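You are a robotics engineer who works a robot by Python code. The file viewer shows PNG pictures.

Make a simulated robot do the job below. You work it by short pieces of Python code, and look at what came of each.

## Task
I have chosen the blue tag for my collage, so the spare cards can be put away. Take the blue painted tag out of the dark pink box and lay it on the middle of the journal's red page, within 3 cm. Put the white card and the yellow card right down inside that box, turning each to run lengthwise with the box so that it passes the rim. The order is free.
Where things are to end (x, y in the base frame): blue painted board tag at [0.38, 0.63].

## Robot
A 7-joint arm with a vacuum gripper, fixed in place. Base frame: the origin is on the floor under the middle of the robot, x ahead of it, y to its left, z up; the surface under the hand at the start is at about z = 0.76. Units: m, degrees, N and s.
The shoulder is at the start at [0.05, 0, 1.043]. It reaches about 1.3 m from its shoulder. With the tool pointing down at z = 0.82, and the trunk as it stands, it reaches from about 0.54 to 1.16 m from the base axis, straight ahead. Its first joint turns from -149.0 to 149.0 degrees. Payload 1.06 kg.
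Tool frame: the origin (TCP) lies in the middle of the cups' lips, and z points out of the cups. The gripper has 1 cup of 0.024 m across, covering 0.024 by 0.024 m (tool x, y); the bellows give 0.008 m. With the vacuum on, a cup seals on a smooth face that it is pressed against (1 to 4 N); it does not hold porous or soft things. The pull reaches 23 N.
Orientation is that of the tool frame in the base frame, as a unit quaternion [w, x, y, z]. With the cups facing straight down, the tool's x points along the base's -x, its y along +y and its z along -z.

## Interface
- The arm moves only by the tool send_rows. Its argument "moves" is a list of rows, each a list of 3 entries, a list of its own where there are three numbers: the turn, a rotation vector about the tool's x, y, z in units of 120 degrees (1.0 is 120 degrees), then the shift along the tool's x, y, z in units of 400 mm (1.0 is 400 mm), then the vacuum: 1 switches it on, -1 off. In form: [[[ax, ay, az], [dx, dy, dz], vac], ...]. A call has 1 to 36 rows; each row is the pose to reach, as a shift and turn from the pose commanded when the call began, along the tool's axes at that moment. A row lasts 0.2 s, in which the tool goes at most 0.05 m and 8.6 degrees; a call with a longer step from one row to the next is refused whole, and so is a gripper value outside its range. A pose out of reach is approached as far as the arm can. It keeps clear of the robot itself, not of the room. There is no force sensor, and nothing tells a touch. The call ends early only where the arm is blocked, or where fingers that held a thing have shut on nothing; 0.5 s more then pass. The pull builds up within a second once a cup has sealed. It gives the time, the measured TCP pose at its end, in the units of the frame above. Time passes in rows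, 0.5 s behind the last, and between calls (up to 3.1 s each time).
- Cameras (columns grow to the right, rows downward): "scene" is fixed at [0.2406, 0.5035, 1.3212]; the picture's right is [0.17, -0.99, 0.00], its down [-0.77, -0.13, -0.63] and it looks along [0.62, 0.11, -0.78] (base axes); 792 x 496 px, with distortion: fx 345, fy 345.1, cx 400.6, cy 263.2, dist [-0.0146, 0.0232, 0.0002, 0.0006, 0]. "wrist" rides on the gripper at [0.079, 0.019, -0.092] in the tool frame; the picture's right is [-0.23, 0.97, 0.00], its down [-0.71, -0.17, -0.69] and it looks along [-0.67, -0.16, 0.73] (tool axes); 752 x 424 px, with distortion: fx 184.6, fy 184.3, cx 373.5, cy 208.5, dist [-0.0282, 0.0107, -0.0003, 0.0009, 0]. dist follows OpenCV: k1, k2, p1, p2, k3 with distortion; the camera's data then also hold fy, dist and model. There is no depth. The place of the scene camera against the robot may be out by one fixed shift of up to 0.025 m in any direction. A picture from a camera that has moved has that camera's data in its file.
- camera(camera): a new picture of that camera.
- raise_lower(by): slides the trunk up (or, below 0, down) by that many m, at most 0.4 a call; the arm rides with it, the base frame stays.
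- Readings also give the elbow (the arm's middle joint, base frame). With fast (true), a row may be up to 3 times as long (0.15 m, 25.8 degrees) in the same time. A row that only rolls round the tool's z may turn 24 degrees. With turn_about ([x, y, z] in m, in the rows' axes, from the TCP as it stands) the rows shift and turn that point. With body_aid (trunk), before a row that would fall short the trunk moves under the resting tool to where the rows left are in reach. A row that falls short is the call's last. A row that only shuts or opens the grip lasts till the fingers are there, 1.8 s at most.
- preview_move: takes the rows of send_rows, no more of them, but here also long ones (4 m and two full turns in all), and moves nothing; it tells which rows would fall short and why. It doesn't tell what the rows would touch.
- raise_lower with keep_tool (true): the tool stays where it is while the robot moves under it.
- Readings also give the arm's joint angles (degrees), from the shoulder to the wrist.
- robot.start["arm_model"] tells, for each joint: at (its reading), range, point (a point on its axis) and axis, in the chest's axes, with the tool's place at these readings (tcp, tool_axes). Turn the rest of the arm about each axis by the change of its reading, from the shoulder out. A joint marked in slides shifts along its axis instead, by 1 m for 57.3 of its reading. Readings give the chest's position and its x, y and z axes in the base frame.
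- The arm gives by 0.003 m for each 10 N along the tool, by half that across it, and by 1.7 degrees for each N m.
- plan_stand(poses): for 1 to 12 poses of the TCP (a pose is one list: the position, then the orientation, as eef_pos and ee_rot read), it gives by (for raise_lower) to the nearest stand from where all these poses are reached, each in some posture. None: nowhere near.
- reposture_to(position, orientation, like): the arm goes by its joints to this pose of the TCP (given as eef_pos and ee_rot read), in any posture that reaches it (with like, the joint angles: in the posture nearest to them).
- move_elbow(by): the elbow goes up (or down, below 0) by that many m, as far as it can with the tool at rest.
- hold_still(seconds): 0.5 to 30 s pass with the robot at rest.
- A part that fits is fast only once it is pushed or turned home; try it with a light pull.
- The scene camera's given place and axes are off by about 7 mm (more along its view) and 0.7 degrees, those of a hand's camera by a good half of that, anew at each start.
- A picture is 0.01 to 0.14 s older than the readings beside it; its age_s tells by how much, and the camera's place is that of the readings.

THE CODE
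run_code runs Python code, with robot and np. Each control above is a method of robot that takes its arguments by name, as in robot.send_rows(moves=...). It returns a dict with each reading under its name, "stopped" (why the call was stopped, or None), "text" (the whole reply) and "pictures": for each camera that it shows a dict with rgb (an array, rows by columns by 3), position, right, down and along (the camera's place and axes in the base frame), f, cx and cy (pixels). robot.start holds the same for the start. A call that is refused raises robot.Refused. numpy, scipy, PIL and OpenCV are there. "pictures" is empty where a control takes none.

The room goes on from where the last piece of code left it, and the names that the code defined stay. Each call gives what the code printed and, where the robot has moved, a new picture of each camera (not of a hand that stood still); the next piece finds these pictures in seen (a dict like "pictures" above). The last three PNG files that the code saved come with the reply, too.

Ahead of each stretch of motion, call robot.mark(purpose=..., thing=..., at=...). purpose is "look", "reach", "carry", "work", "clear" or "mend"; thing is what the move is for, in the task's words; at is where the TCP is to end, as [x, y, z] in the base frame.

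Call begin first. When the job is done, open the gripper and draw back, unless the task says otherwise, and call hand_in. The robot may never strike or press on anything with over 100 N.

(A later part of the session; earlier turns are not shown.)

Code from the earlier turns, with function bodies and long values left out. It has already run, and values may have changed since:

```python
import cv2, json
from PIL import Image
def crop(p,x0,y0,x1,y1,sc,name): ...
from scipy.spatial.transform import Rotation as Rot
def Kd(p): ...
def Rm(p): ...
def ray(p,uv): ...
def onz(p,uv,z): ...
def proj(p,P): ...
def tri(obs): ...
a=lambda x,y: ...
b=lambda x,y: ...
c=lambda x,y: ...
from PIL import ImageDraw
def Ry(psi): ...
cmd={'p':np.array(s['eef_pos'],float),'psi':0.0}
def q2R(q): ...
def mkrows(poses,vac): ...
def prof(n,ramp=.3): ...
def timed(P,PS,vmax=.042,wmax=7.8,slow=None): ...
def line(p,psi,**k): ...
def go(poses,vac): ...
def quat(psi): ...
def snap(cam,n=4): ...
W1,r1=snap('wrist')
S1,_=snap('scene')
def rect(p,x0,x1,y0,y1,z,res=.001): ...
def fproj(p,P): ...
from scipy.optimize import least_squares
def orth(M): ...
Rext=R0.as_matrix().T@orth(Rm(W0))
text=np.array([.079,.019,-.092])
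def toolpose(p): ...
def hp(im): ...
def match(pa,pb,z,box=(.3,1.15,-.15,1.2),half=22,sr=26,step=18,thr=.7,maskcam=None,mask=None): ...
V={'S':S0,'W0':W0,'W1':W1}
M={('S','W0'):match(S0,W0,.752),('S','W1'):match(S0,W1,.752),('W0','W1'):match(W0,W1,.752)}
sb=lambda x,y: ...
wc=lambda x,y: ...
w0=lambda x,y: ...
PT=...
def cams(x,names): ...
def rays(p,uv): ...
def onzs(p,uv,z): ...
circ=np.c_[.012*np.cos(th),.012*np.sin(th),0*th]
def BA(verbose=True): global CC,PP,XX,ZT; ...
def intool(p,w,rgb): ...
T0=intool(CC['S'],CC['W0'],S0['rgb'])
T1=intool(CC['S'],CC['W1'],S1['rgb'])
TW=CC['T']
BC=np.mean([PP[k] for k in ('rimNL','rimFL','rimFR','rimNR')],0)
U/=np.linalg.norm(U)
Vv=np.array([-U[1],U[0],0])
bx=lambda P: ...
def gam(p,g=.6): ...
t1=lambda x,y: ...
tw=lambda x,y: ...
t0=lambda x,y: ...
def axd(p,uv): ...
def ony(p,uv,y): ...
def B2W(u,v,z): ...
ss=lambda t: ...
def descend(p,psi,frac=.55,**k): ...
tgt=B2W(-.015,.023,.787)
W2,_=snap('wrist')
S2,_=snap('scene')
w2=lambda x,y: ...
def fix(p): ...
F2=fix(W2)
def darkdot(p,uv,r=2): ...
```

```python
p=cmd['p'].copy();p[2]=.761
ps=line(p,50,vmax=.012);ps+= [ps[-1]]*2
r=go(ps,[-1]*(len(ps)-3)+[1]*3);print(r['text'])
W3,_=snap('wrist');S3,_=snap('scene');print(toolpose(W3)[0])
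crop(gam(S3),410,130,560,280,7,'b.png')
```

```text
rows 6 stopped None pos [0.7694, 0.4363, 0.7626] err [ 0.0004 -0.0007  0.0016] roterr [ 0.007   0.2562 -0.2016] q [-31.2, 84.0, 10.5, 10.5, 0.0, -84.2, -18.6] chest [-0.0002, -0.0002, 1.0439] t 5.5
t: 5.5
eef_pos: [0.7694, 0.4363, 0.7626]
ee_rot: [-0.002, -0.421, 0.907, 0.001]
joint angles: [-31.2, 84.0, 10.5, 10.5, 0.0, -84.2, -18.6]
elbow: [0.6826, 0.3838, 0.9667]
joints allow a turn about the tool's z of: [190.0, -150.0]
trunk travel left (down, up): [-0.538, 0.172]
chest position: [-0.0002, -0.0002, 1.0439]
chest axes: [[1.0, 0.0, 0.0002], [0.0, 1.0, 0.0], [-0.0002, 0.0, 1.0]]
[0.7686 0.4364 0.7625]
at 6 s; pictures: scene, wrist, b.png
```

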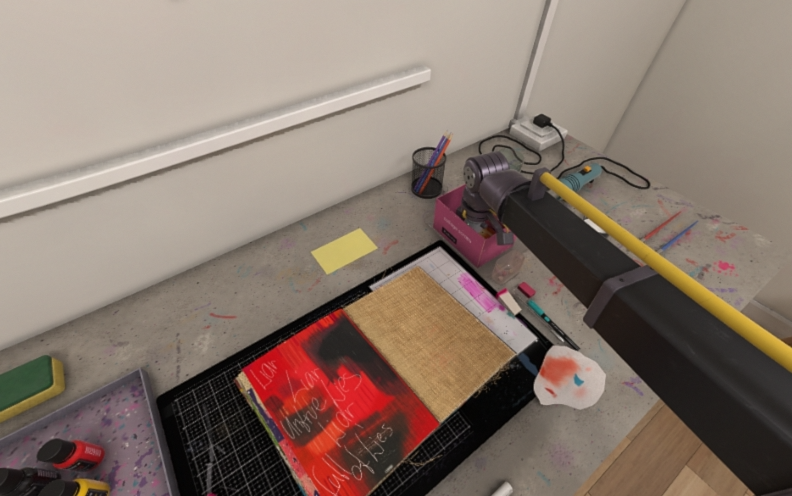

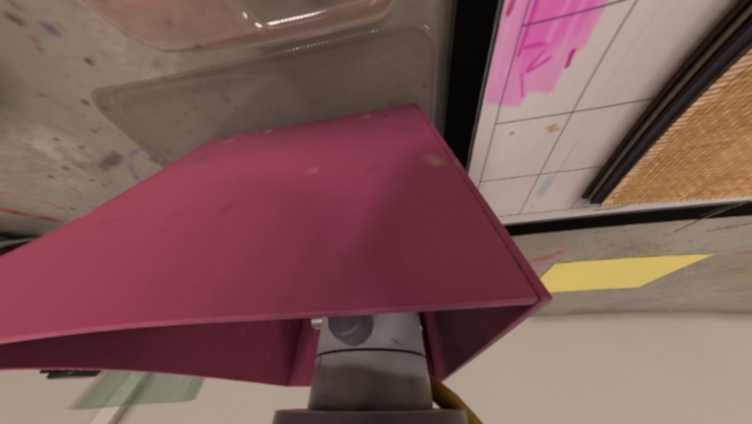

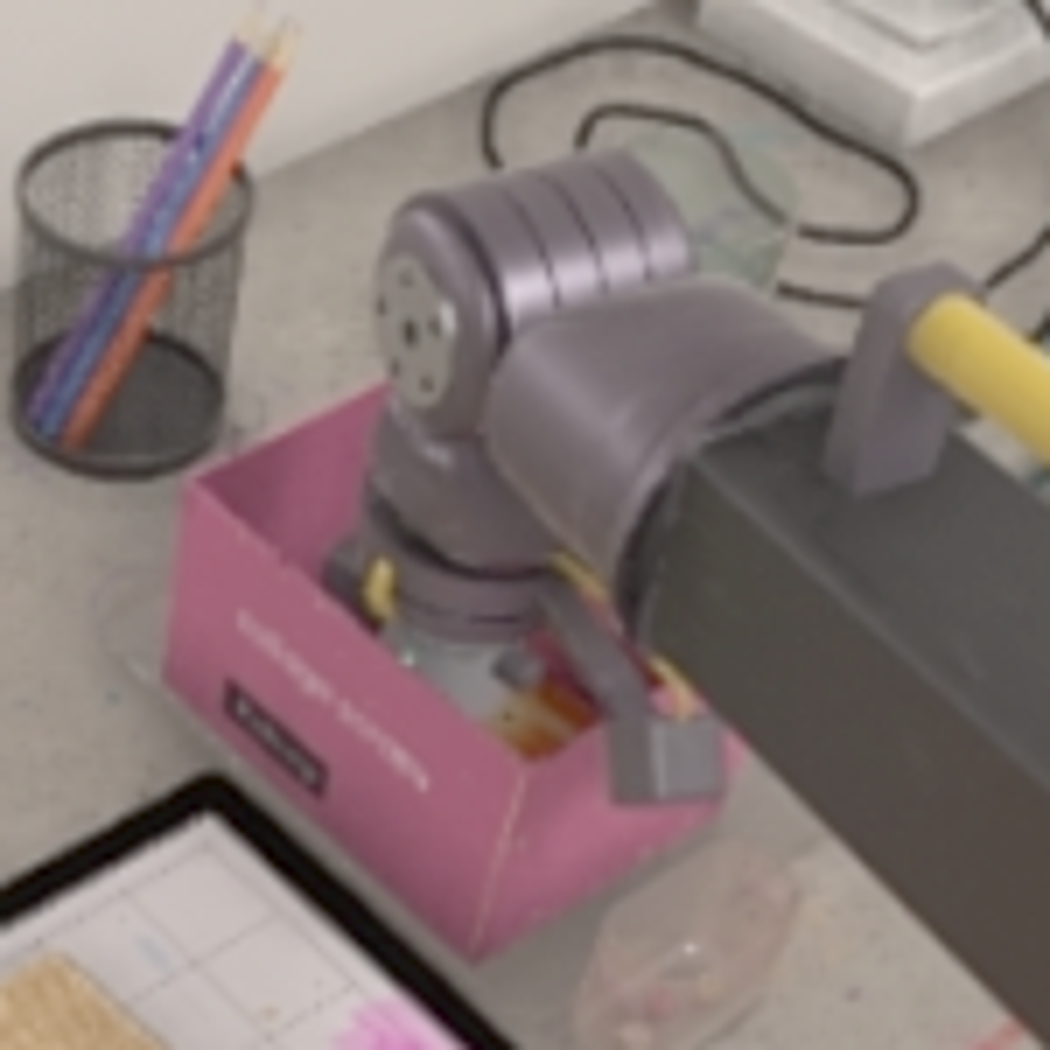

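```python
robot.mark(purpose='carry',thing='blue painted tag',at=[.38,.63,.778])
t=np.linspace(0,1,200);p0=cmd['p'].copy()
P=p0+np.outer(t,[0,0,.872-p0[2]])-np.outer(ss((t-.04)/.5),Vv*.006)
r=go(timed(P,np.full(200,50.),slow=lambda x:.012+min(.025,(x[2]-.761)*.8)),1)
W4,_=snap('wrist');S4,_=snap('scene');print(toolpose(W4)[0])
crop(gam(W4),240,20,500,300,4,'a.png');crop(gam(S4),410,130,560,280,7,'b.png')
```

```text
rows 6 stopped None pos [0.7735, 0.4307, 0.8723] err [ 0.0002 -0.0021  0.0003] roterr [-0.0969  0.2077 -0.2016] q [-30.9, 91.5, 10.4, 10.4, 0.0, -91.7, -18.9] chest [0.0, -0.0001, 1.0438] t 7.1
[0.7733 0.4328 0.8735]
at 7 s; pictures: scene, wrist, a.png, b.png
```

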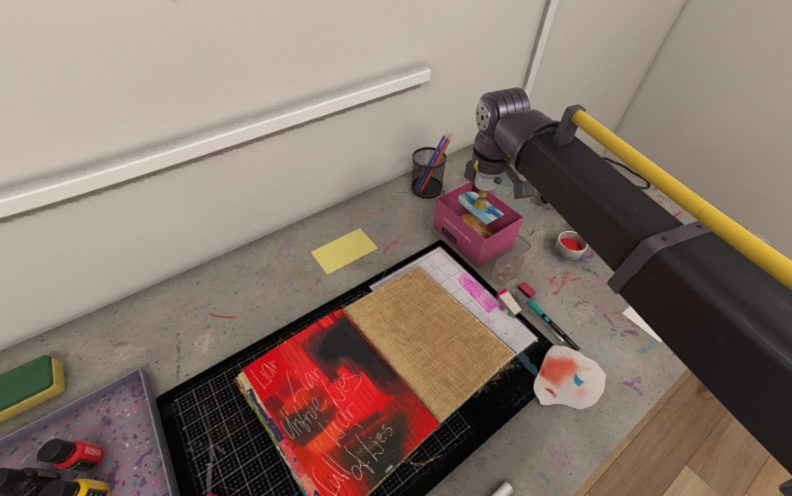

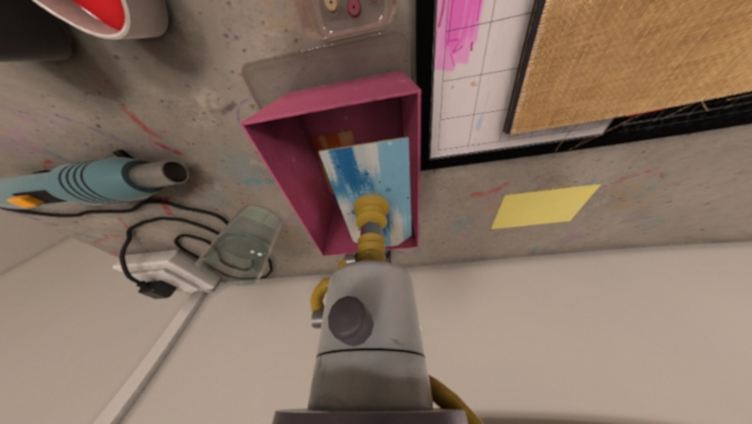

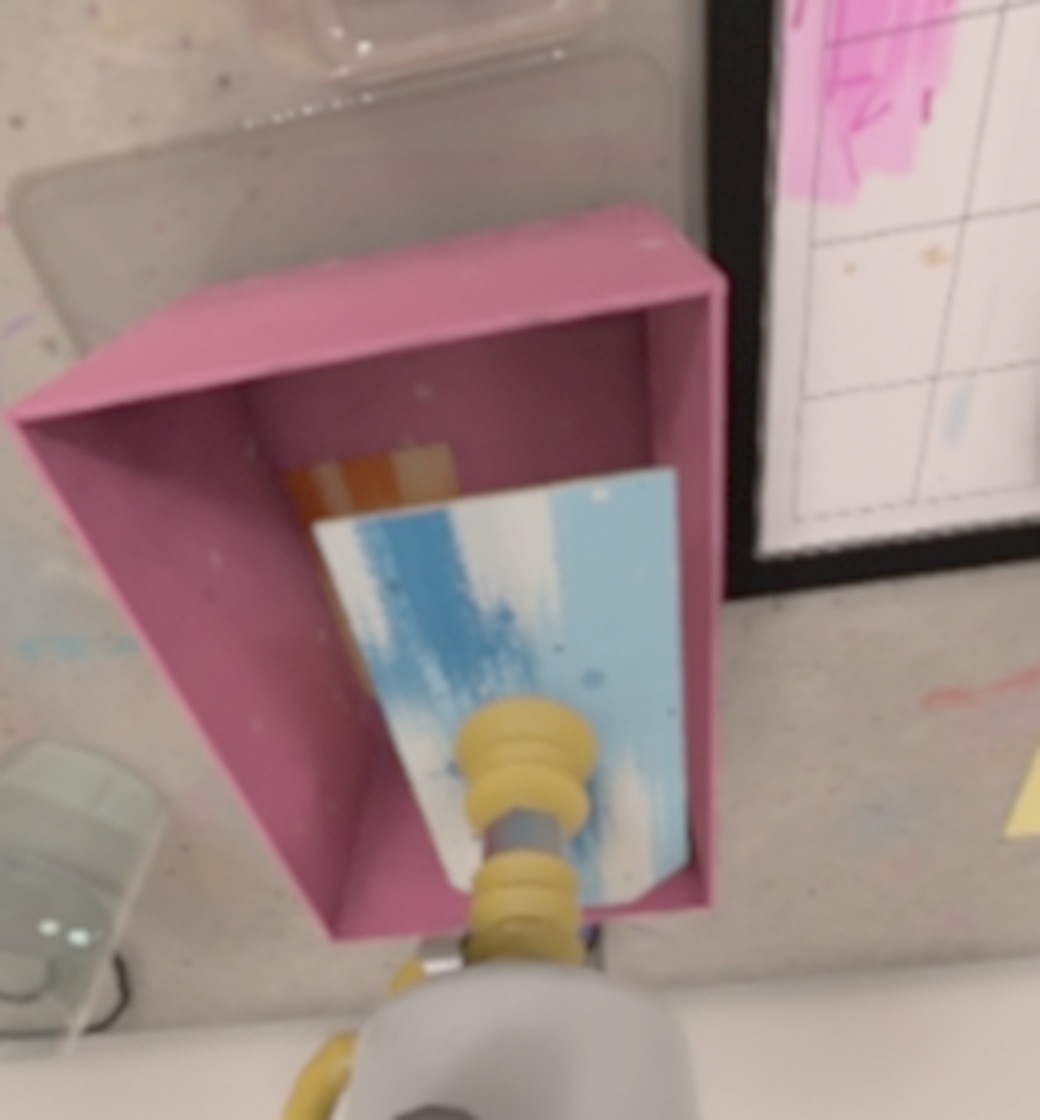

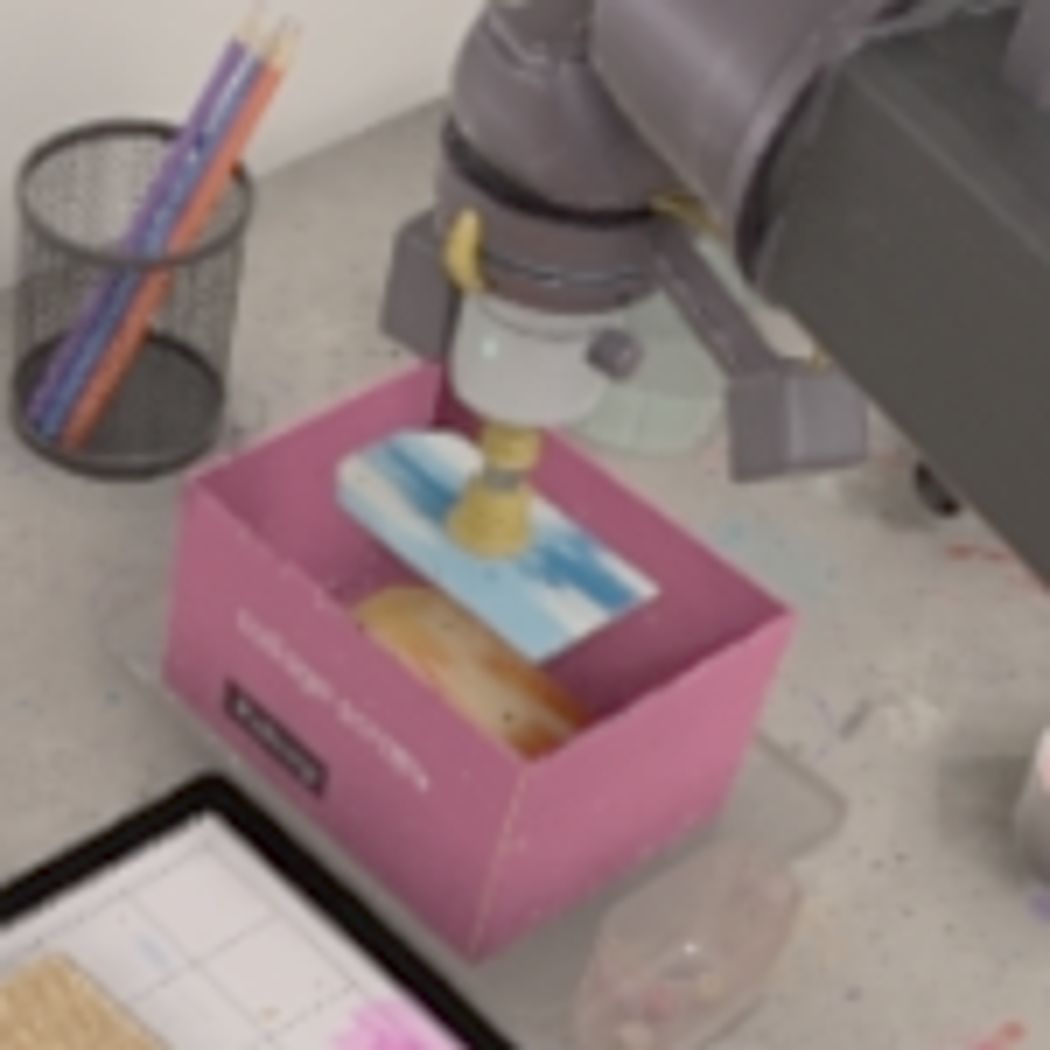

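```python
F4=fix(W4);T4=intool(CC['S'],F4,S4['rgb']);TW=CC['T']
w4=lambda x,y:(240+x/4-.5,20+y/4-.5);s4=lambda x,y:(410+x/7-.5,130+y/7-.5)
for u,v in [((312,524),(659,592)),((676,467),(537,661)),((689,862),(338,497))]: print(tri([(TW,w4(*u)),(T4,s4(*v))]),onz(TW,w4(*u),0))
for z in (.776,.785):
    Q=np.array([onz(CC['S'],c(*uv),z) for uv in [(484,739),(686,616),(881,847),(620,992),(740,985)]]);print(Q,(Q[0]+Q[2])/2)
Image.fromarray(np.hstack([rect(p,.15,.75,.3,.9,.776) for p in (CC['S'],CC['W0'],F4)])).save('a.png')
rm=np.zeros((992,1584),np.uint8);cv2.fillPoly(rm,[np.array([(484,739),(686,616),(881,847),(740,985),(620,990)])],1)
m=match(CC['S'],CC['W0'],.776,box=(.3,.7,.4,.9),half=12,sr=8,step=6,mask=rm)
for u,v in m[:20]:print(tri([(CC['S'],u),(CC['W0'],v)]))
```

```text
(array([ 0.0435, -0.0205,  0.0046]), [np.float64(0.00022309982690974273), np.float64(0.00022309982690972948)]) [ 0.0452 -0.0186  0.    ]
(array([0.0414, 0.0296, 0.0014]), [np.float64(0.0004321287376575479), np.float64(0.0004321287376575461)]) [0.0416 0.0295 0.    ]
(array([-0.0387,  0.0239,  0.    ]), [np.float64(0.00018716923778739716), np.float64(0.00018716923778737665)]) [-0.0389  0.0239  0.    ]
[[0.4086 0.7997 0.776 ]
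 [0.553  0.6661 0.776 ]
 [0.3814 0.465  0.776 ]
 [0.2602 0.6299 0.776 ]
 [0.2777 0.551  0.776 ]] [0.395  0.6323 0.776 ]
[[0.4059 0.7949 0.785 ]
 [0.5479 0.6635 0.785 ]
 [0.379  0.4656 0.785 ]
 [0.2598 0.6279 0.785 ]
 [0.277  0.5502 0.785 ]] [0.3925 0.6303 0.785 ]
at 7 s; pictures: a.png
```

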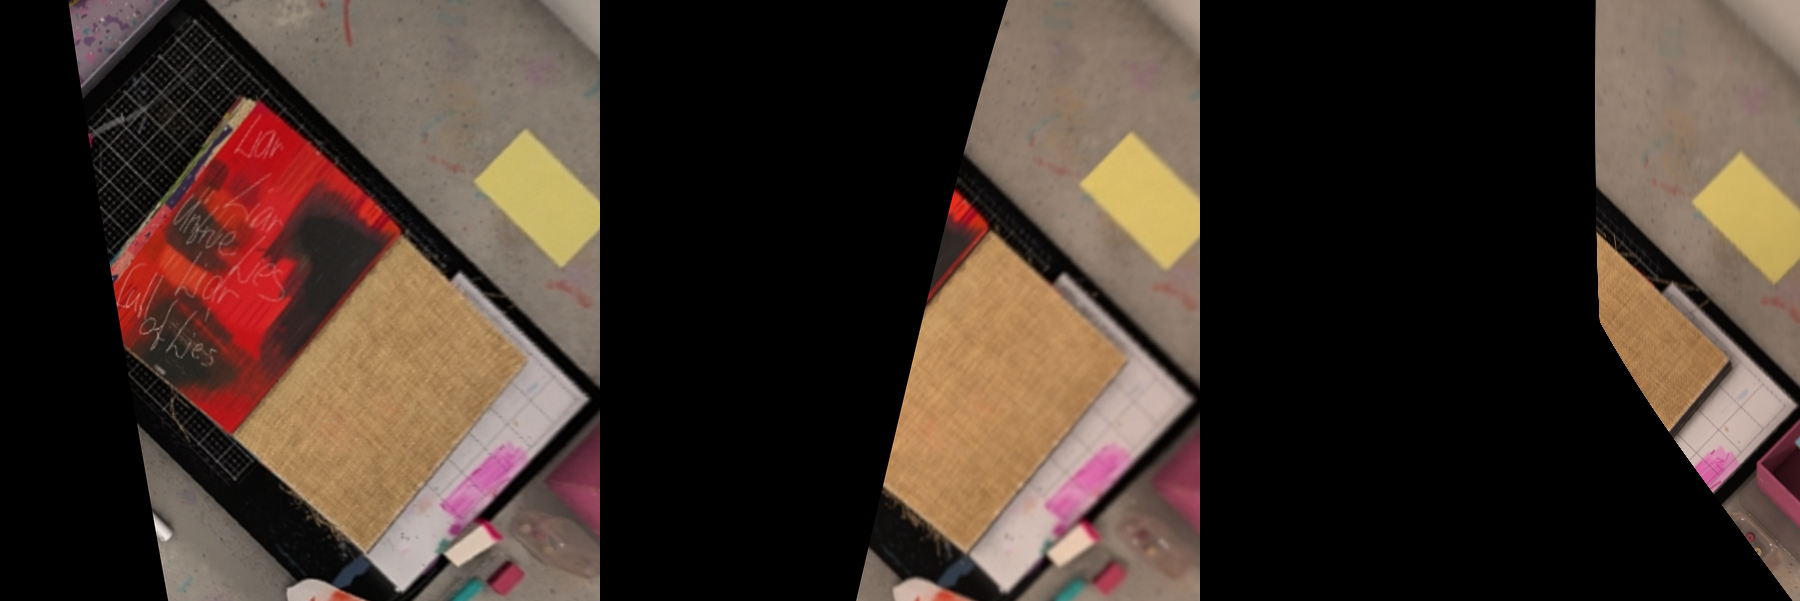

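```python
def bez(ctrl,n=300):
    t=np.linspace(0,1,n)[:,None];C=[np.array(x,float)*np.ones_like(t) for x in ctrl]
    while len(C)>1:C=[C[i]*(1-t)+C[i+1]*t for i in range(len(C)-1)]
    return C[0]
def arcl(P): d=np.r_[0,np.cumsum(np.linalg.norm(np.diff(P,axis=0),axis=1))];return d/d[-1]
p0=cmd['p'].copy();p1=np.array([.385,.628,.808])
P=bez([p0,[.68,.478,.90],[.40,.62,.885],p1])
robot.mark(purpose='carry',thing='blue painted tag',at=[.385,.628,.78])
ps=timed(P,50+4*arcl(P));print(robot.preview_move(moves=mkrows(ps,1))['text'])
r=go(ps,1)
W5,_=snap('wrist');S5,_=snap('scene');F5=fix(W5);print(F5['tcp'])
m=match(CC['S'],F5,.779,box=(.2,.7,.4,.9),half=12,sr=8,step=10,mask=rm,thr=.8)
X=np.array([np.r_[tri([(CC['S'],u),(F5,v)])[0],tri([(CC['S'],u),(F5,v)])[1][0]] for u,v in m]);print(len(X),X[::4],np.median(X,0))
```

```text
every row is in reach
rows 14 stopped None pos [0.3867, 0.6263, 0.8073] err [ 0.0017 -0.0017 -0.0007] roterr [ 0.1541 -0.0501  0.0013] q [-61.7, 86.5, 6.6, 6.6, 0.0, -86.4, 7.7] chest [0.0, -0.0, 1.0438] t 10.2
[0.3871 0.6258 0.8079]
15 [[0.3247 0.5947 0.8175 0.0017]
 [0.3541 0.5829 0.7647 0.0015]
 [0.3485 0.559  0.7903 0.0008]
 [0.3673 0.5494 0.7946 0.0012]] [0.3541 0.5711 0.7934 0.0012]
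at 10 s; pictures: scene, wrist
```

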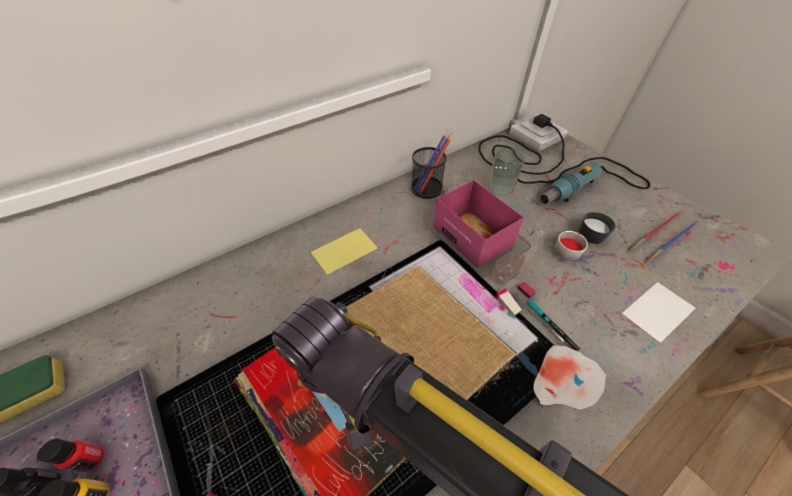

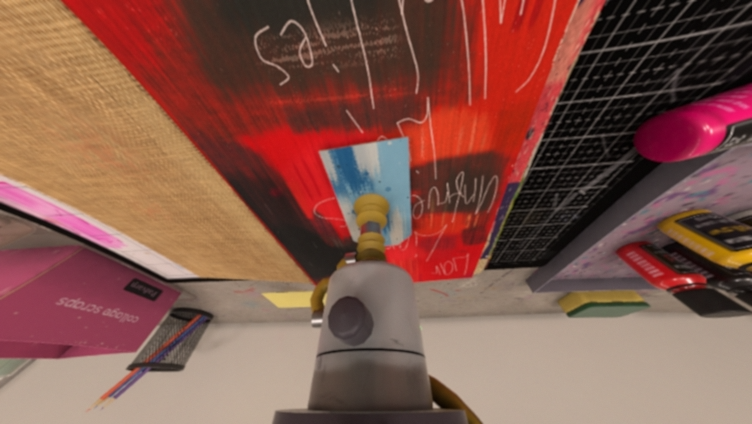

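```python
box=(.26,.50,.48,.78)
wm=np.full((424,752,3),255,np.uint8);cv2.fillPoly(wm,[np.array([(310,142),(416,130),(420,260),(480,424),(270,424),(305,280),(335,240)])],(0,0,0))
sm=np.repeat(cv2.resize(cv2.erode(rm,np.ones((21,21))),(792,496))[:,:,None]*255,3,2).astype(np.uint8)
def sweep(pa,pb,ma,mb,box,zs,sr=10):
    for z in zs:
        A=hp(rect(pa,*box,z));B=hp(rect(pb,*box,z))
        mk=(rect(dict(pa,rgb=ma),*box,z)[:,:,0]>250)&(rect(dict(pb,rgb=mb),*box,z)[:,:,0]>250);mk=cv2.erode(mk.astype(np.uint8),np.ones((21,21))).astype(np.float32)
        mk3=np.repeat(mk[:,:,None],3,2)
        m=cv2.matchTemplate(A,B[sr:-sr,sr:-sr],cv2.TM_CCORR_NORMED,mask=mk3[sr:-sr,sr:-sr]);j,i=np.unravel_index(m.argmax(),m.shape);print(round(z,4),round(m.max(),3),i-sr,j-sr)
sweep(CC['S'],F5,sm,wm,box,np.arange(.772,.798,.0015))
Image.fromarray(np.hstack([rect(p,.2,.6,.42,.85,.785,.0005) for p in (CC['S'],F5)])).save('a.png')
```

```text
0.772 0.249 -10 -8
0.7735 0.256 -10 -7
0.775 0.263 -10 -7
0.7765 0.265 -10 -6
0.778 0.266 -9 -6
0.7795 0.281 -8 -4
0.781 0.308 -8 -4
0.7825 0.335 -8 -3
0.784 0.362 -7 -3
0.7855 0.393 -7 -2
0.787 0.421 -7 -1
0.7885 0.449 -7 -1
0.79 0.481 -6 0
0.7915 0.516 -5 1
0.793 0.554 -5 1
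0.7945 0.596 -4 2
0.796 0.67 -1 5
0.7975 0.765 -1 5
at 10 s; pictures: a.png
```

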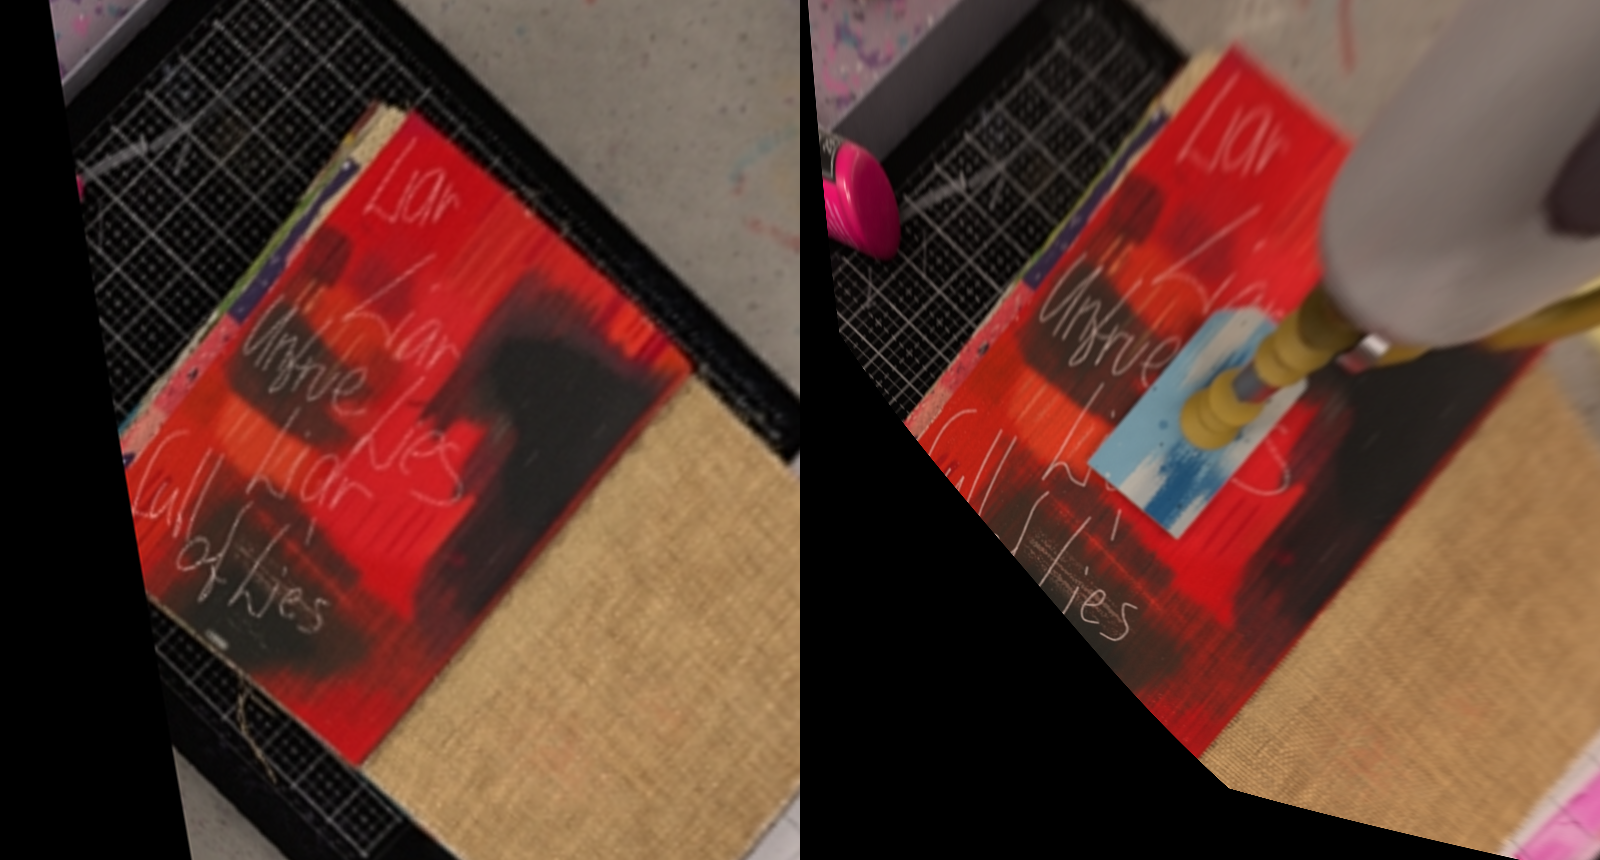

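```python
sweep(CC['S'],F5,sm,wm,box,np.arange(.796,.807,.001))
m=match(CC['S'],F5,.80,box=(.2,.7,.4,.9),half=12,sr=10,step=10,mask=rm,thr=.85)
A=onzs(CC['S'],m[:,0],.8);B=onzs(F5,m[:,1],.8)
print(len(m));print(np.c_[A[:,:2],(A-B)[:,:2]][::5])
print([onz(CC['S'],c(*uv),.8) for uv in [(484,739),(686,616),(881,847),(470,760)]])
```

```text
0.796 0.67 -1 5
0.797 0.734 -1 5
0.798 0.796 -1 4
0.799 0.857 -1 4
0.8 0.91 -1 4
0.801 0.949 -1 4
0.802 0.971 -1 4
0.803 0.982 -1 3
0.804 0.974 -1 3
0.805 0.945 -1 3
0.806 0.896 -1 3
0.807 0.84 -1 2
90
[[ 0.392   0.738  -0.0027 -0.0075]
 [ 0.372   0.718  -0.0021 -0.0067]
 [ 0.412   0.708  -0.0029 -0.0063]
 [ 0.392   0.698  -0.0024 -0.0061]
 [ 0.382   0.688  -0.0023 -0.0061]
 [ 0.332   0.668  -0.0012 -0.0057]
 [ 0.332   0.658  -0.0011 -0.0051]
 [ 0.332   0.648  -0.0008 -0.0046]
 [ 0.332   0.638  -0.0008 -0.0047]
 [ 0.332   0.628  -0.0006 -0.005 ]
 [ 0.322   0.618  -0.0006 -0.0038]
 [ 0.422   0.598  -0.0033 -0.0033]
 [ 0.352   0.578  -0.0009 -0.0022]
 [ 0.352   0.558  -0.0015 -0.0026]
 [ 0.402   0.558  -0.0023 -0.0026]
 [ 0.392   0.548  -0.0025 -0.0022]
 [ 0.382   0.538  -0.0024 -0.0022]
 [ 0.382   0.528  -0.0023 -0.0022]]
[array([0.4012, 0.787 , 0.8   ]), array([0.5394, 0.6592, 0.8   ]), array([0.3751, 0.4667, 0.8   ]), array([0.3836, 0.7902, 0.8   ])]
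at 10 s; pictures: none, as the robot has not moved
```

```python
def cardfit(p,cen,z,kind,ang0=-45,L=.125,Wd=.074,excl=None,show=False):
    # fit a rectangle to colour edges; returns centre, angle, length, width
    f=p['rgb'].astype(np.float32)
    g=(f[:,:,1]-f[:,:,2]) if kind=='y' else f[:,:,1]
    x=np.array([cen[0],cen[1],np.radians(ang0),L,Wd])
    for it,rg in enumerate((.012,.005,.004)):
        e=np.array([np.cos(x[2]),np.sin(x[2])]);n=np.array([-e[1],e[0]]);E=[]
        for k,(d,tv,h,l) in enumerate([(e,n,x[3],x[4]),(-e,n,x[3],x[4]),(n,e,x[4],x[3]),(-n,e,x[4],x[3])]):
            for s_ in np.linspace(-.4,.4,21):
                o=np.linspace(-rg,rg,61);Q=x[:2]+tv*s_*l+np.outer(h/2+o,d);uv=fproj(p,np.c_[Q,np.full(61,z)]).astype(np.float32)
                if uv.min()<0 or uv[:,1].max()>g.shape[0]-1 or uv[:,0].max()>g.shape[1]-1:continue
                if excl is not None and excl[uv[:,1].astype(int),uv[:,0].astype(int)].any():continue
                v=cv2.remap(g,uv[None,:,0],uv[None,:,1],cv2.INTER_LINEAR)[0];hi,lo=v[:6].mean(),v[-6:].mean()
                if hi-lo<15:continue
                w=np.clip((v-lo)/(hi-lo),0,1).mean();E.append((k,*(x[:2]+tv*s_*l+(h/2-rg+2*rg*w)*d)))
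        E=np.array(E)
        def res(x):
            e=np.array([np.cos(x[2]),np.sin(x[2])]);n=np.array([-e[1],e[0]]);k=E[:,0].astype(int)
            return ((E[:,1:]-x[:2])*np.array([e,-e,n,-n])[k]).sum(1)-x[[3,3,4,4]][k]/2
        o=least_squares(res,x,loss='cauchy',f_scale=.0007);x=o.x
    return np.r_[x[:2],np.degrees(x[2]),x[3:],np.median(np.abs(o.fun)),len(E)]
gm=np.zeros((424,752),np.uint8);cv2.fillPoly(gm,[np.array([(351,190),(392,190),(391,255),(418,272),(432,370),(478,424),(270,424),(305,400),(307,285),(335,255),(352,248)])],1)
for n,p in [('S',CC['S']),('W0',CC['W0']),('W1',CC['W1']),('W2',CC['W2']),('W4',F4)]: print(n,cardfit(p,(.705,.71),.761,'y'))
for n,p in [('S',CC['S']),('W0',CC['W0'])]: print(n,cardfit(p,onz(CC['S'],c(1318,621),.761),.761,'w'))
p=cmd['p'].copy();p[2]=.8038
ps=[(p+[0,0,.001],54),(p,54),(p,54)]
r=go(ps,1)
W6,_=snap('wrist');F6=fix(W6);print(F6['tcp'])
sweep(CC['S'],F6,sm,wm,box,np.arange(.800,.807,.001))
crop(W6,280,110,460,270,6,'a.png')
```

```text
S [  0.705    0.7074 -44.5789   0.1264   0.0764   0.      84.    ]
W0 [  0.7053   0.7073 -44.6566   0.1265   0.0767   0.      84.    ]
W1 [  0.7056   0.7066 -44.5119   0.1269   0.0764   0.      84.    ]
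W2 [  0.7057   0.7056 -44.5446   0.127    0.0767   0.      84.    ]
W4 [  0.7072   0.7055 -44.5167   0.1264   0.0763   0.      84.    ]
S [  0.6617   0.0674 -44.4758   0.1266   0.076    0.0001  84.    ]
W0 [  0.662    0.0675 -44.5903   0.1272   0.0761   0.0001  84.    ]
rows 3 stopped None pos [0.3859, 0.6256, 0.8045] err [ 0.0009 -0.0024  0.0007] roterr [0.2561 0.0019 0.1034] q [-61.8, 86.3, 6.6, 6.6, 0.0, -86.2, 7.7] chest [0.0, -0.0002, 1.0438] t 11.1
[0.3857 0.6261 0.8043]
0.8 0.93 0 4
0.801 0.967 0 4
0.802 0.983 0 4
0.803 0.976 0 4
0.804 0.953 0 3
0.805 0.913 0 3
0.806 0.857 0 3
0.807 0.788 0 3
at 11 s; pictures: scene, wrist, a.png
```

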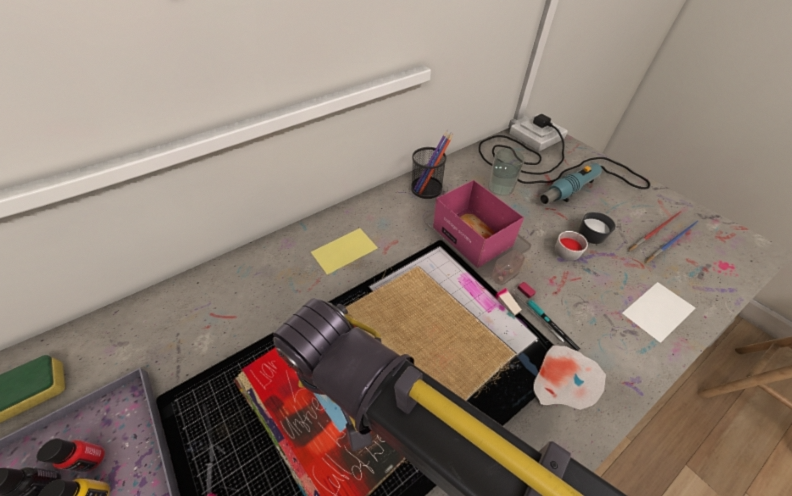

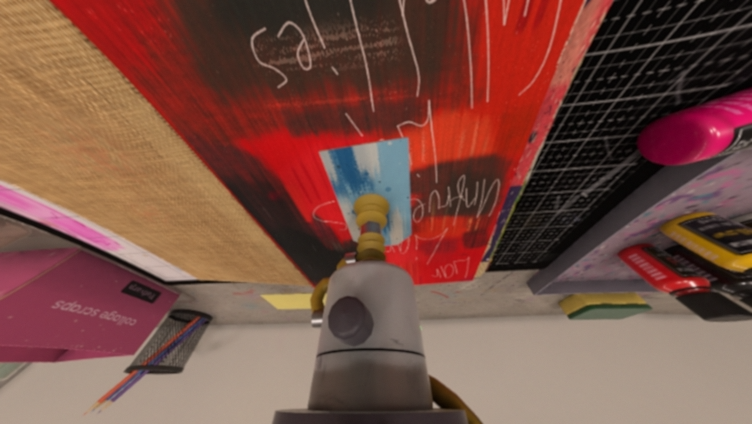

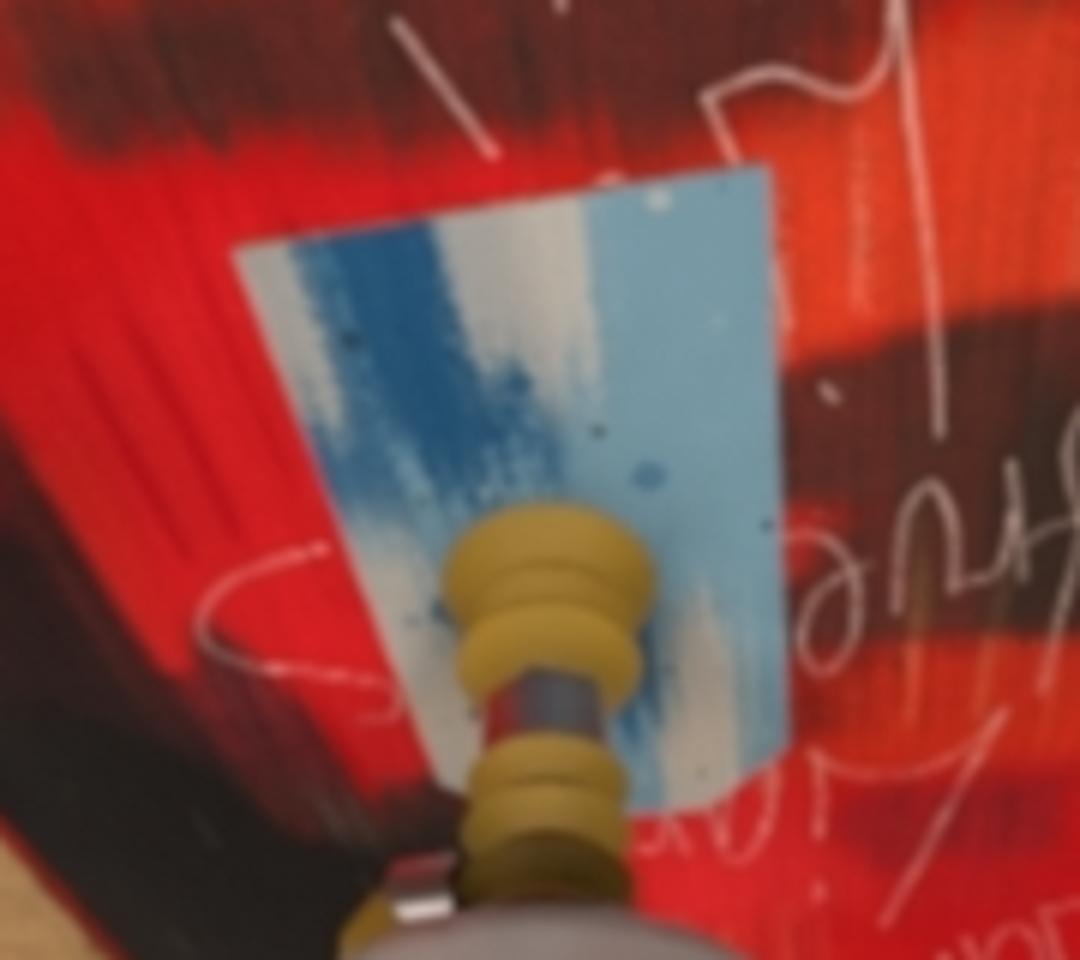

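```python
p0=cmd['p'].copy()
robot.mark(purpose='clear',thing='blue painted tag',at=[.385,.628,.83])
r=go([(p0,54)]*3+[(p0+[0,0,.004],54),(p0+[0,0,.014],54),(p0+[.003,.001,.026],54)],-1)
W7,_=snap('wrist');F7=fix(W7);print(F7['tcp'])
crop(W7,280,70,460,270,5,'a.png')
```

```text
rows 6 stopped None pos [0.3894, 0.6273, 0.8269] err [ 0.0014 -0.0017 -0.0029] roterr [0.2561 0.0019 0.1034] q [-61.6, 88.2, 6.7, 6.7, 0.1, -88.1, 7.6] chest [0.0, -0.0001, 1.0438] t 13.1
[0.3902 0.6282 0.8287]
at 13 s; pictures: scene, wrist, a.png
```

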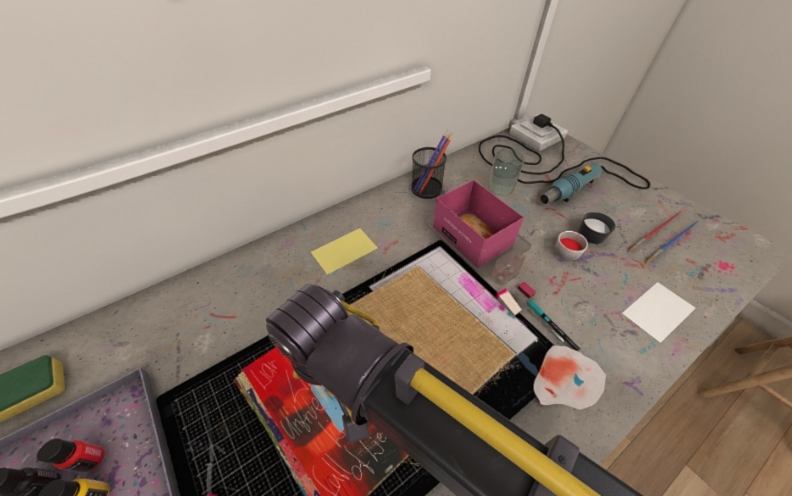

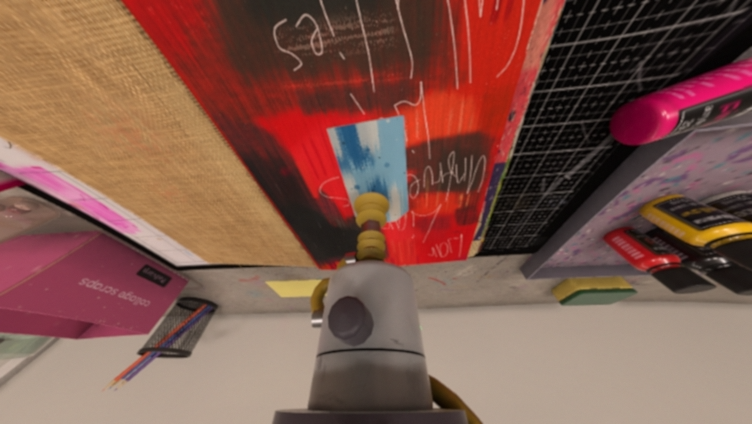

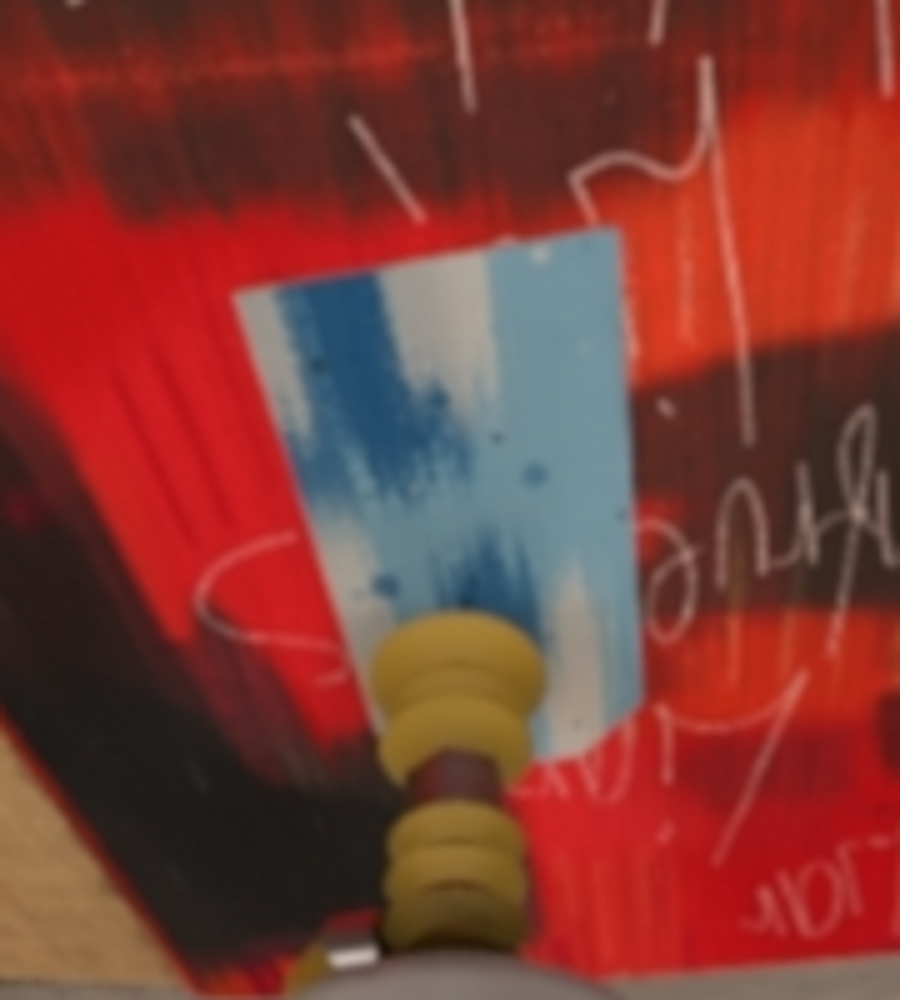

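```python
YC=np.array([.7055,.7065,0]);pk=YC-.005*U;pk[2]=.785
robot.mark(purpose='reach',thing='yellow card',at=[float(pk[0]),float(pk[1]),.76])
p0=cmd['p'].copy();P=bez([p0,p0+[.06,.015,.03],pk+[-.02,-.005,.08],pk])
ps=timed(P,np.full(len(P),54.));print(robot.preview_move(moves=mkrows(ps,-1))['text'])
r=go(ps,-1)
W8,_=snap('wrist');F8=fix(W8);print(F8['tcp'],pk)
for z in (.759,.761,.763):print(z,cardfit(F8,YC,z,'y',excl=gm),cardfit(CC['S'],YC,z,'y'))
```

```text
every row is in reach
rows 11 stopped None pos [0.6995, 0.7028, 0.7839] err [-0.0025 -0.0001 -0.0011] roterr [0.2561 0.0019 0.1034] q [-47.2, 86.1, 13.7, 13.7, 0.1, -86.0, -6.9] chest [0.0001, -0.0, 1.0438] t 15.7
[0.7011 0.7029 0.7848] [0.702  0.7029 0.785 ]
0.759 [  0.7095   0.7099 -44.5782   0.1271   0.0765   0.      76.    ] [  0.7066   0.7081 -44.5934   0.1269   0.0766   0.      84.    ]
0.761 [  0.7082   0.7089 -44.5781   0.125    0.0752   0.      76.    ] [  0.705    0.7074 -44.58     0.1265   0.0764   0.      84.    ]
0.763 [  0.707    0.7079 -44.5791   0.1228   0.0739   0.      76.    ] [  0.7034   0.7067 -44.5683   0.1261   0.0762   0.      84.    ]
at 16 s; pictures: scene, wrist
```

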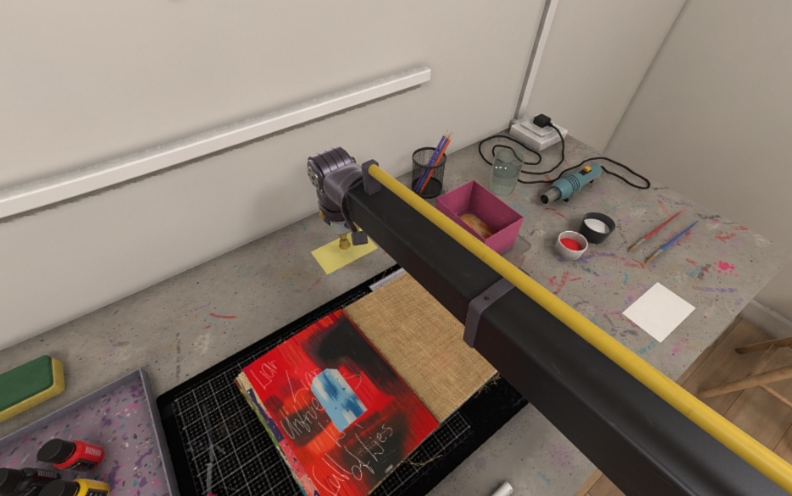

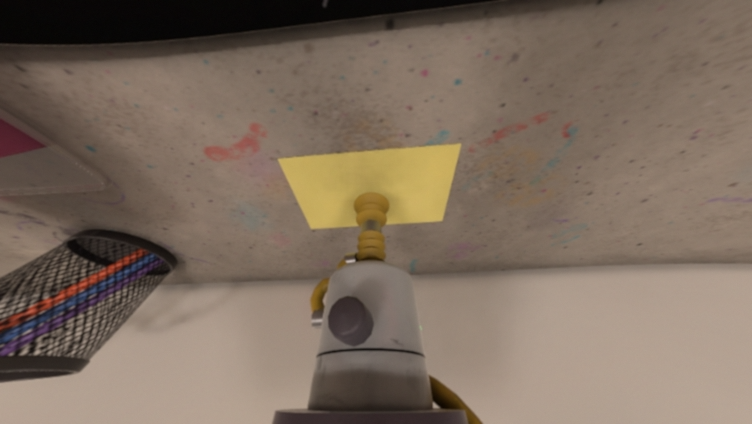

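```python
S8,_=snap('scene')
V['W8']=W8;V['W4']=W4
M['S','W8']=match(CC['S'],F8,ZT,sr=10,thr=.8);M['S','W4']=match(CC['S'],F4,ZT,sr=8,thr=.8)
print({k:len(v) for k,v in M.items()})
PT['rimNR']['W4']=w4(727,280);PT['rimFR']['W4']=w4(6,412);PT['rimFL']['W4']=w4(332,944);PT['rimNL']['W4']=w4(713,908);PT['grid']['W4']=w4(936,378);PT['grid2']['W4']=w4(966,218)
BA(False)
for n in V:
    if n!='S':print(n,CC[n]['tcp']-toolpose(V[n])[0])
print(cardfit(CC['W8'],YC,ZT+.0005,'y',excl=gm),cardfit(CC['S'],YC,ZT+.0005,'y'))
crop(S8,305,205,385,280,12,'a.png');print((fproj(CC['S'],CC['W8']['tcp'])[0]+.5-[305,205])*12)
im=Image.fromarray(W8['rgb']).crop((300,180,450,424)).resize((750,1220),Image.BICUBIC);d=ImageDraw.Draw(im)
for rad,h in [(.012,0),(.0192,.052),(.0192,.094)]:
    u=(fproj(CC['T'],circ*rad/.012-[0,0,h])[::8]+.5-[300,180])*5
    for x,y in u:d.ellipse([x-1,y-1,x+1,y+1],fill='red')
im.save('b.png')
```

```text
{('S', 'W0'): 181, ('S', 'W1'): 136, ('W0', 'W1'): 88, ('S', 'W2'): 45, ('W1', 'W2'): 48, ('S', 'W8'): 108, ('S', 'W4'): 89}
scene [-0.0068  0.0056  0.0163] [-0.4472  0.1883 -0.6782] wrist [ 0.0041  0.0024 -0.002 ] [-0.2627 -0.0857  0.2151] table 0.7603423479621092 0.0008368903133838602
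rimNL [0.8099 0.5223 0.8488] [0.001  0.001  0.0012]
rimFL [0.8872 0.445  0.8493] [0.0021 0.0009 0.0017]
rimFR [0.7811 0.34   0.8494] [0.0009 0.0006 0.0009]
rimNR [0.7045 0.4173 0.8481] [0.0007 0.0006 0.0009]
botNR [0.7045 0.4165 0.7628] [0.0007 0.0006 0.0015]
botFR [0.7829 0.3384 0.757 ] [0.0012 0.0008 0.0025]
dot1 [0.8106 0.4078 0.7634] [0.0013 0.0007 0.0017]
dot2 [0.8497 0.4289 0.764 ] [0.0016 0.0008 0.0016]
burlap [0.678  0.5415 0.7765] [0.0007 0.0008 0.001 ]
grid [0.6883 0.4996 0.7665] [0.0007 0.0008 0.0012]
dot3 [0.8195 0.4394 0.7641] [0.0015 0.0009 0.0018]
grid2 [0.6645 0.476  0.7657] [0.0008 0.0011 0.0018]
W0 [-0.0003  0.0009 -0.0003]
W1 [0.0003 0.0003 0.0006]
W2 [ 0.0012 -0.0006 -0.0004]
W8 [-0.0008 -0.0006  0.0005]
W4 [-0.0004 -0.     -0.0003]
[  0.7076   0.7083 -45.0019   0.127    0.0765   0.      76.    ] [  0.7074   0.7083 -45.0611   0.127    0.0766   0.      84.    ]
[479.7013 485.5053]
at 16 s; pictures: a.png, b.png
```

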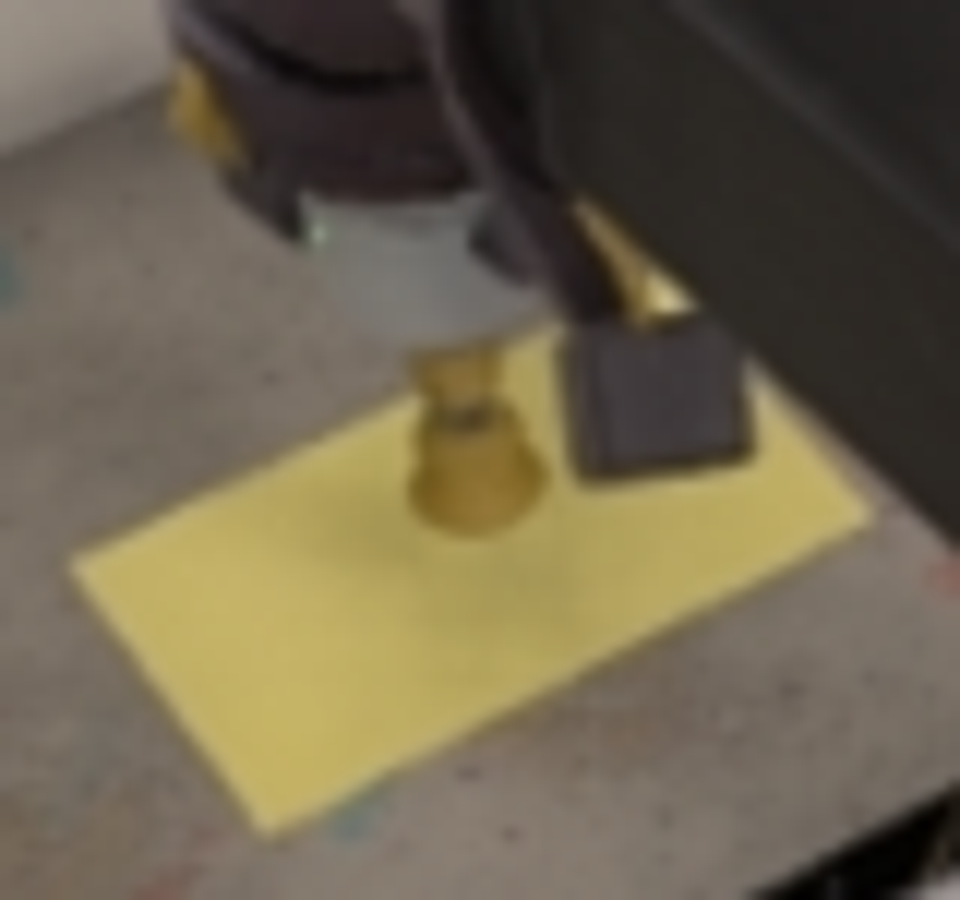

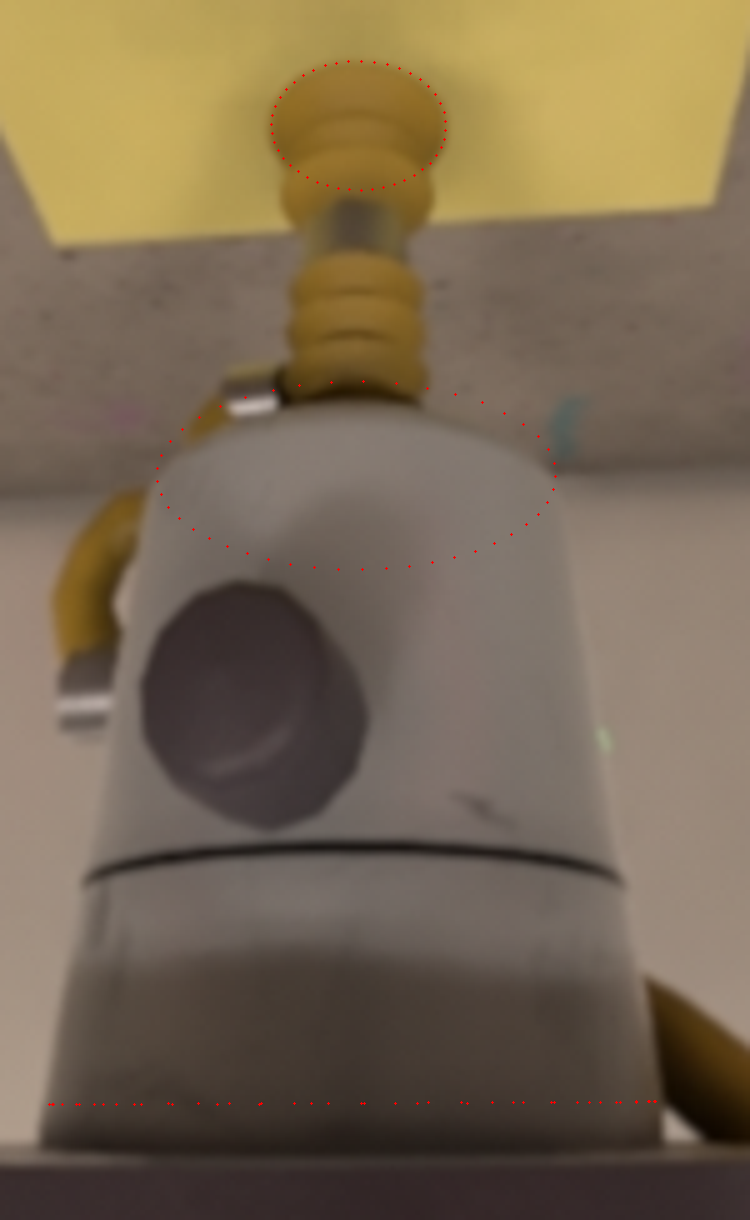

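```python
BC=np.mean([PP[k] for k in ('rimNL','rimFL','rimFR','rimNR')],0);U=PP['rimNL']+PP['rimFL']-PP['rimFR']-PP['rimNR'];U[2]=0;U/=np.linalg.norm(U);Vv=np.array([-U[1],U[0],0]);print(BC,np.degrees(np.arctan2(U[1],U[0])))
pk=cmd['p']+[.003,.0022,0];pk[2]=.7573
ps=descend(pk,54,vmax=.012);ps+=[ps[-1]]*2
r=go(ps,[-1]*(len(ps)-3)+[1]*3)
W9,_=snap('wrist',2);F9=fix(W9);print(F9['tcp'])
pl=B2W(0,.007,.766)
robot.mark(purpose='carry',thing='yellow card',at=[float(x) for x in pl])
r=go(line(pk+[.002,-.006,.045],54,vmax=.02),1)
W10,_=snap('wrist');F10=fix(W10);print(F10['tcp'])
TW=dict(CC['T'],rgb=W10['rgb'])
for z in (0,.001):print(cardfit(TW,(-.005,0),z,'y',ang0=99,excl=gm))
```

```text
[0.7957 0.4312 0.8489] 44.80570701229496
rows 6 stopped None pos [0.7051, 0.7044, 0.7575] err [ 0.0001 -0.0007  0.0002] roterr [ 0.1541 -0.0501  0.1034] q [-47.1, 84.5, 13.9, 13.9, 0.0, -84.4, -7.0] chest [-0.0002, -0.0003, 1.0438] t 17.0
[0.7045 0.7058 0.7581]
rows 4 stopped None pos [0.7064, 0.699, 0.8019] err [-0.0006 -0.0001 -0.0004] roterr [0.2041 0.104  0.1034] q [-46.7, 87.1, 13.8, 13.8, 0.1, -87.1, -7.3] chest [-0.0001, -0.0001, 1.0438] t 18.2
[0.7074 0.6998 0.801 ]
[-0.0068 -0.0008 98.9847  0.1296  0.0782  0.0001 77.    ]
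[-0.0078 -0.0011 98.9844  0.131   0.079   0.0001 77.    ]
at 18 s; pictures: scene, wrist
```

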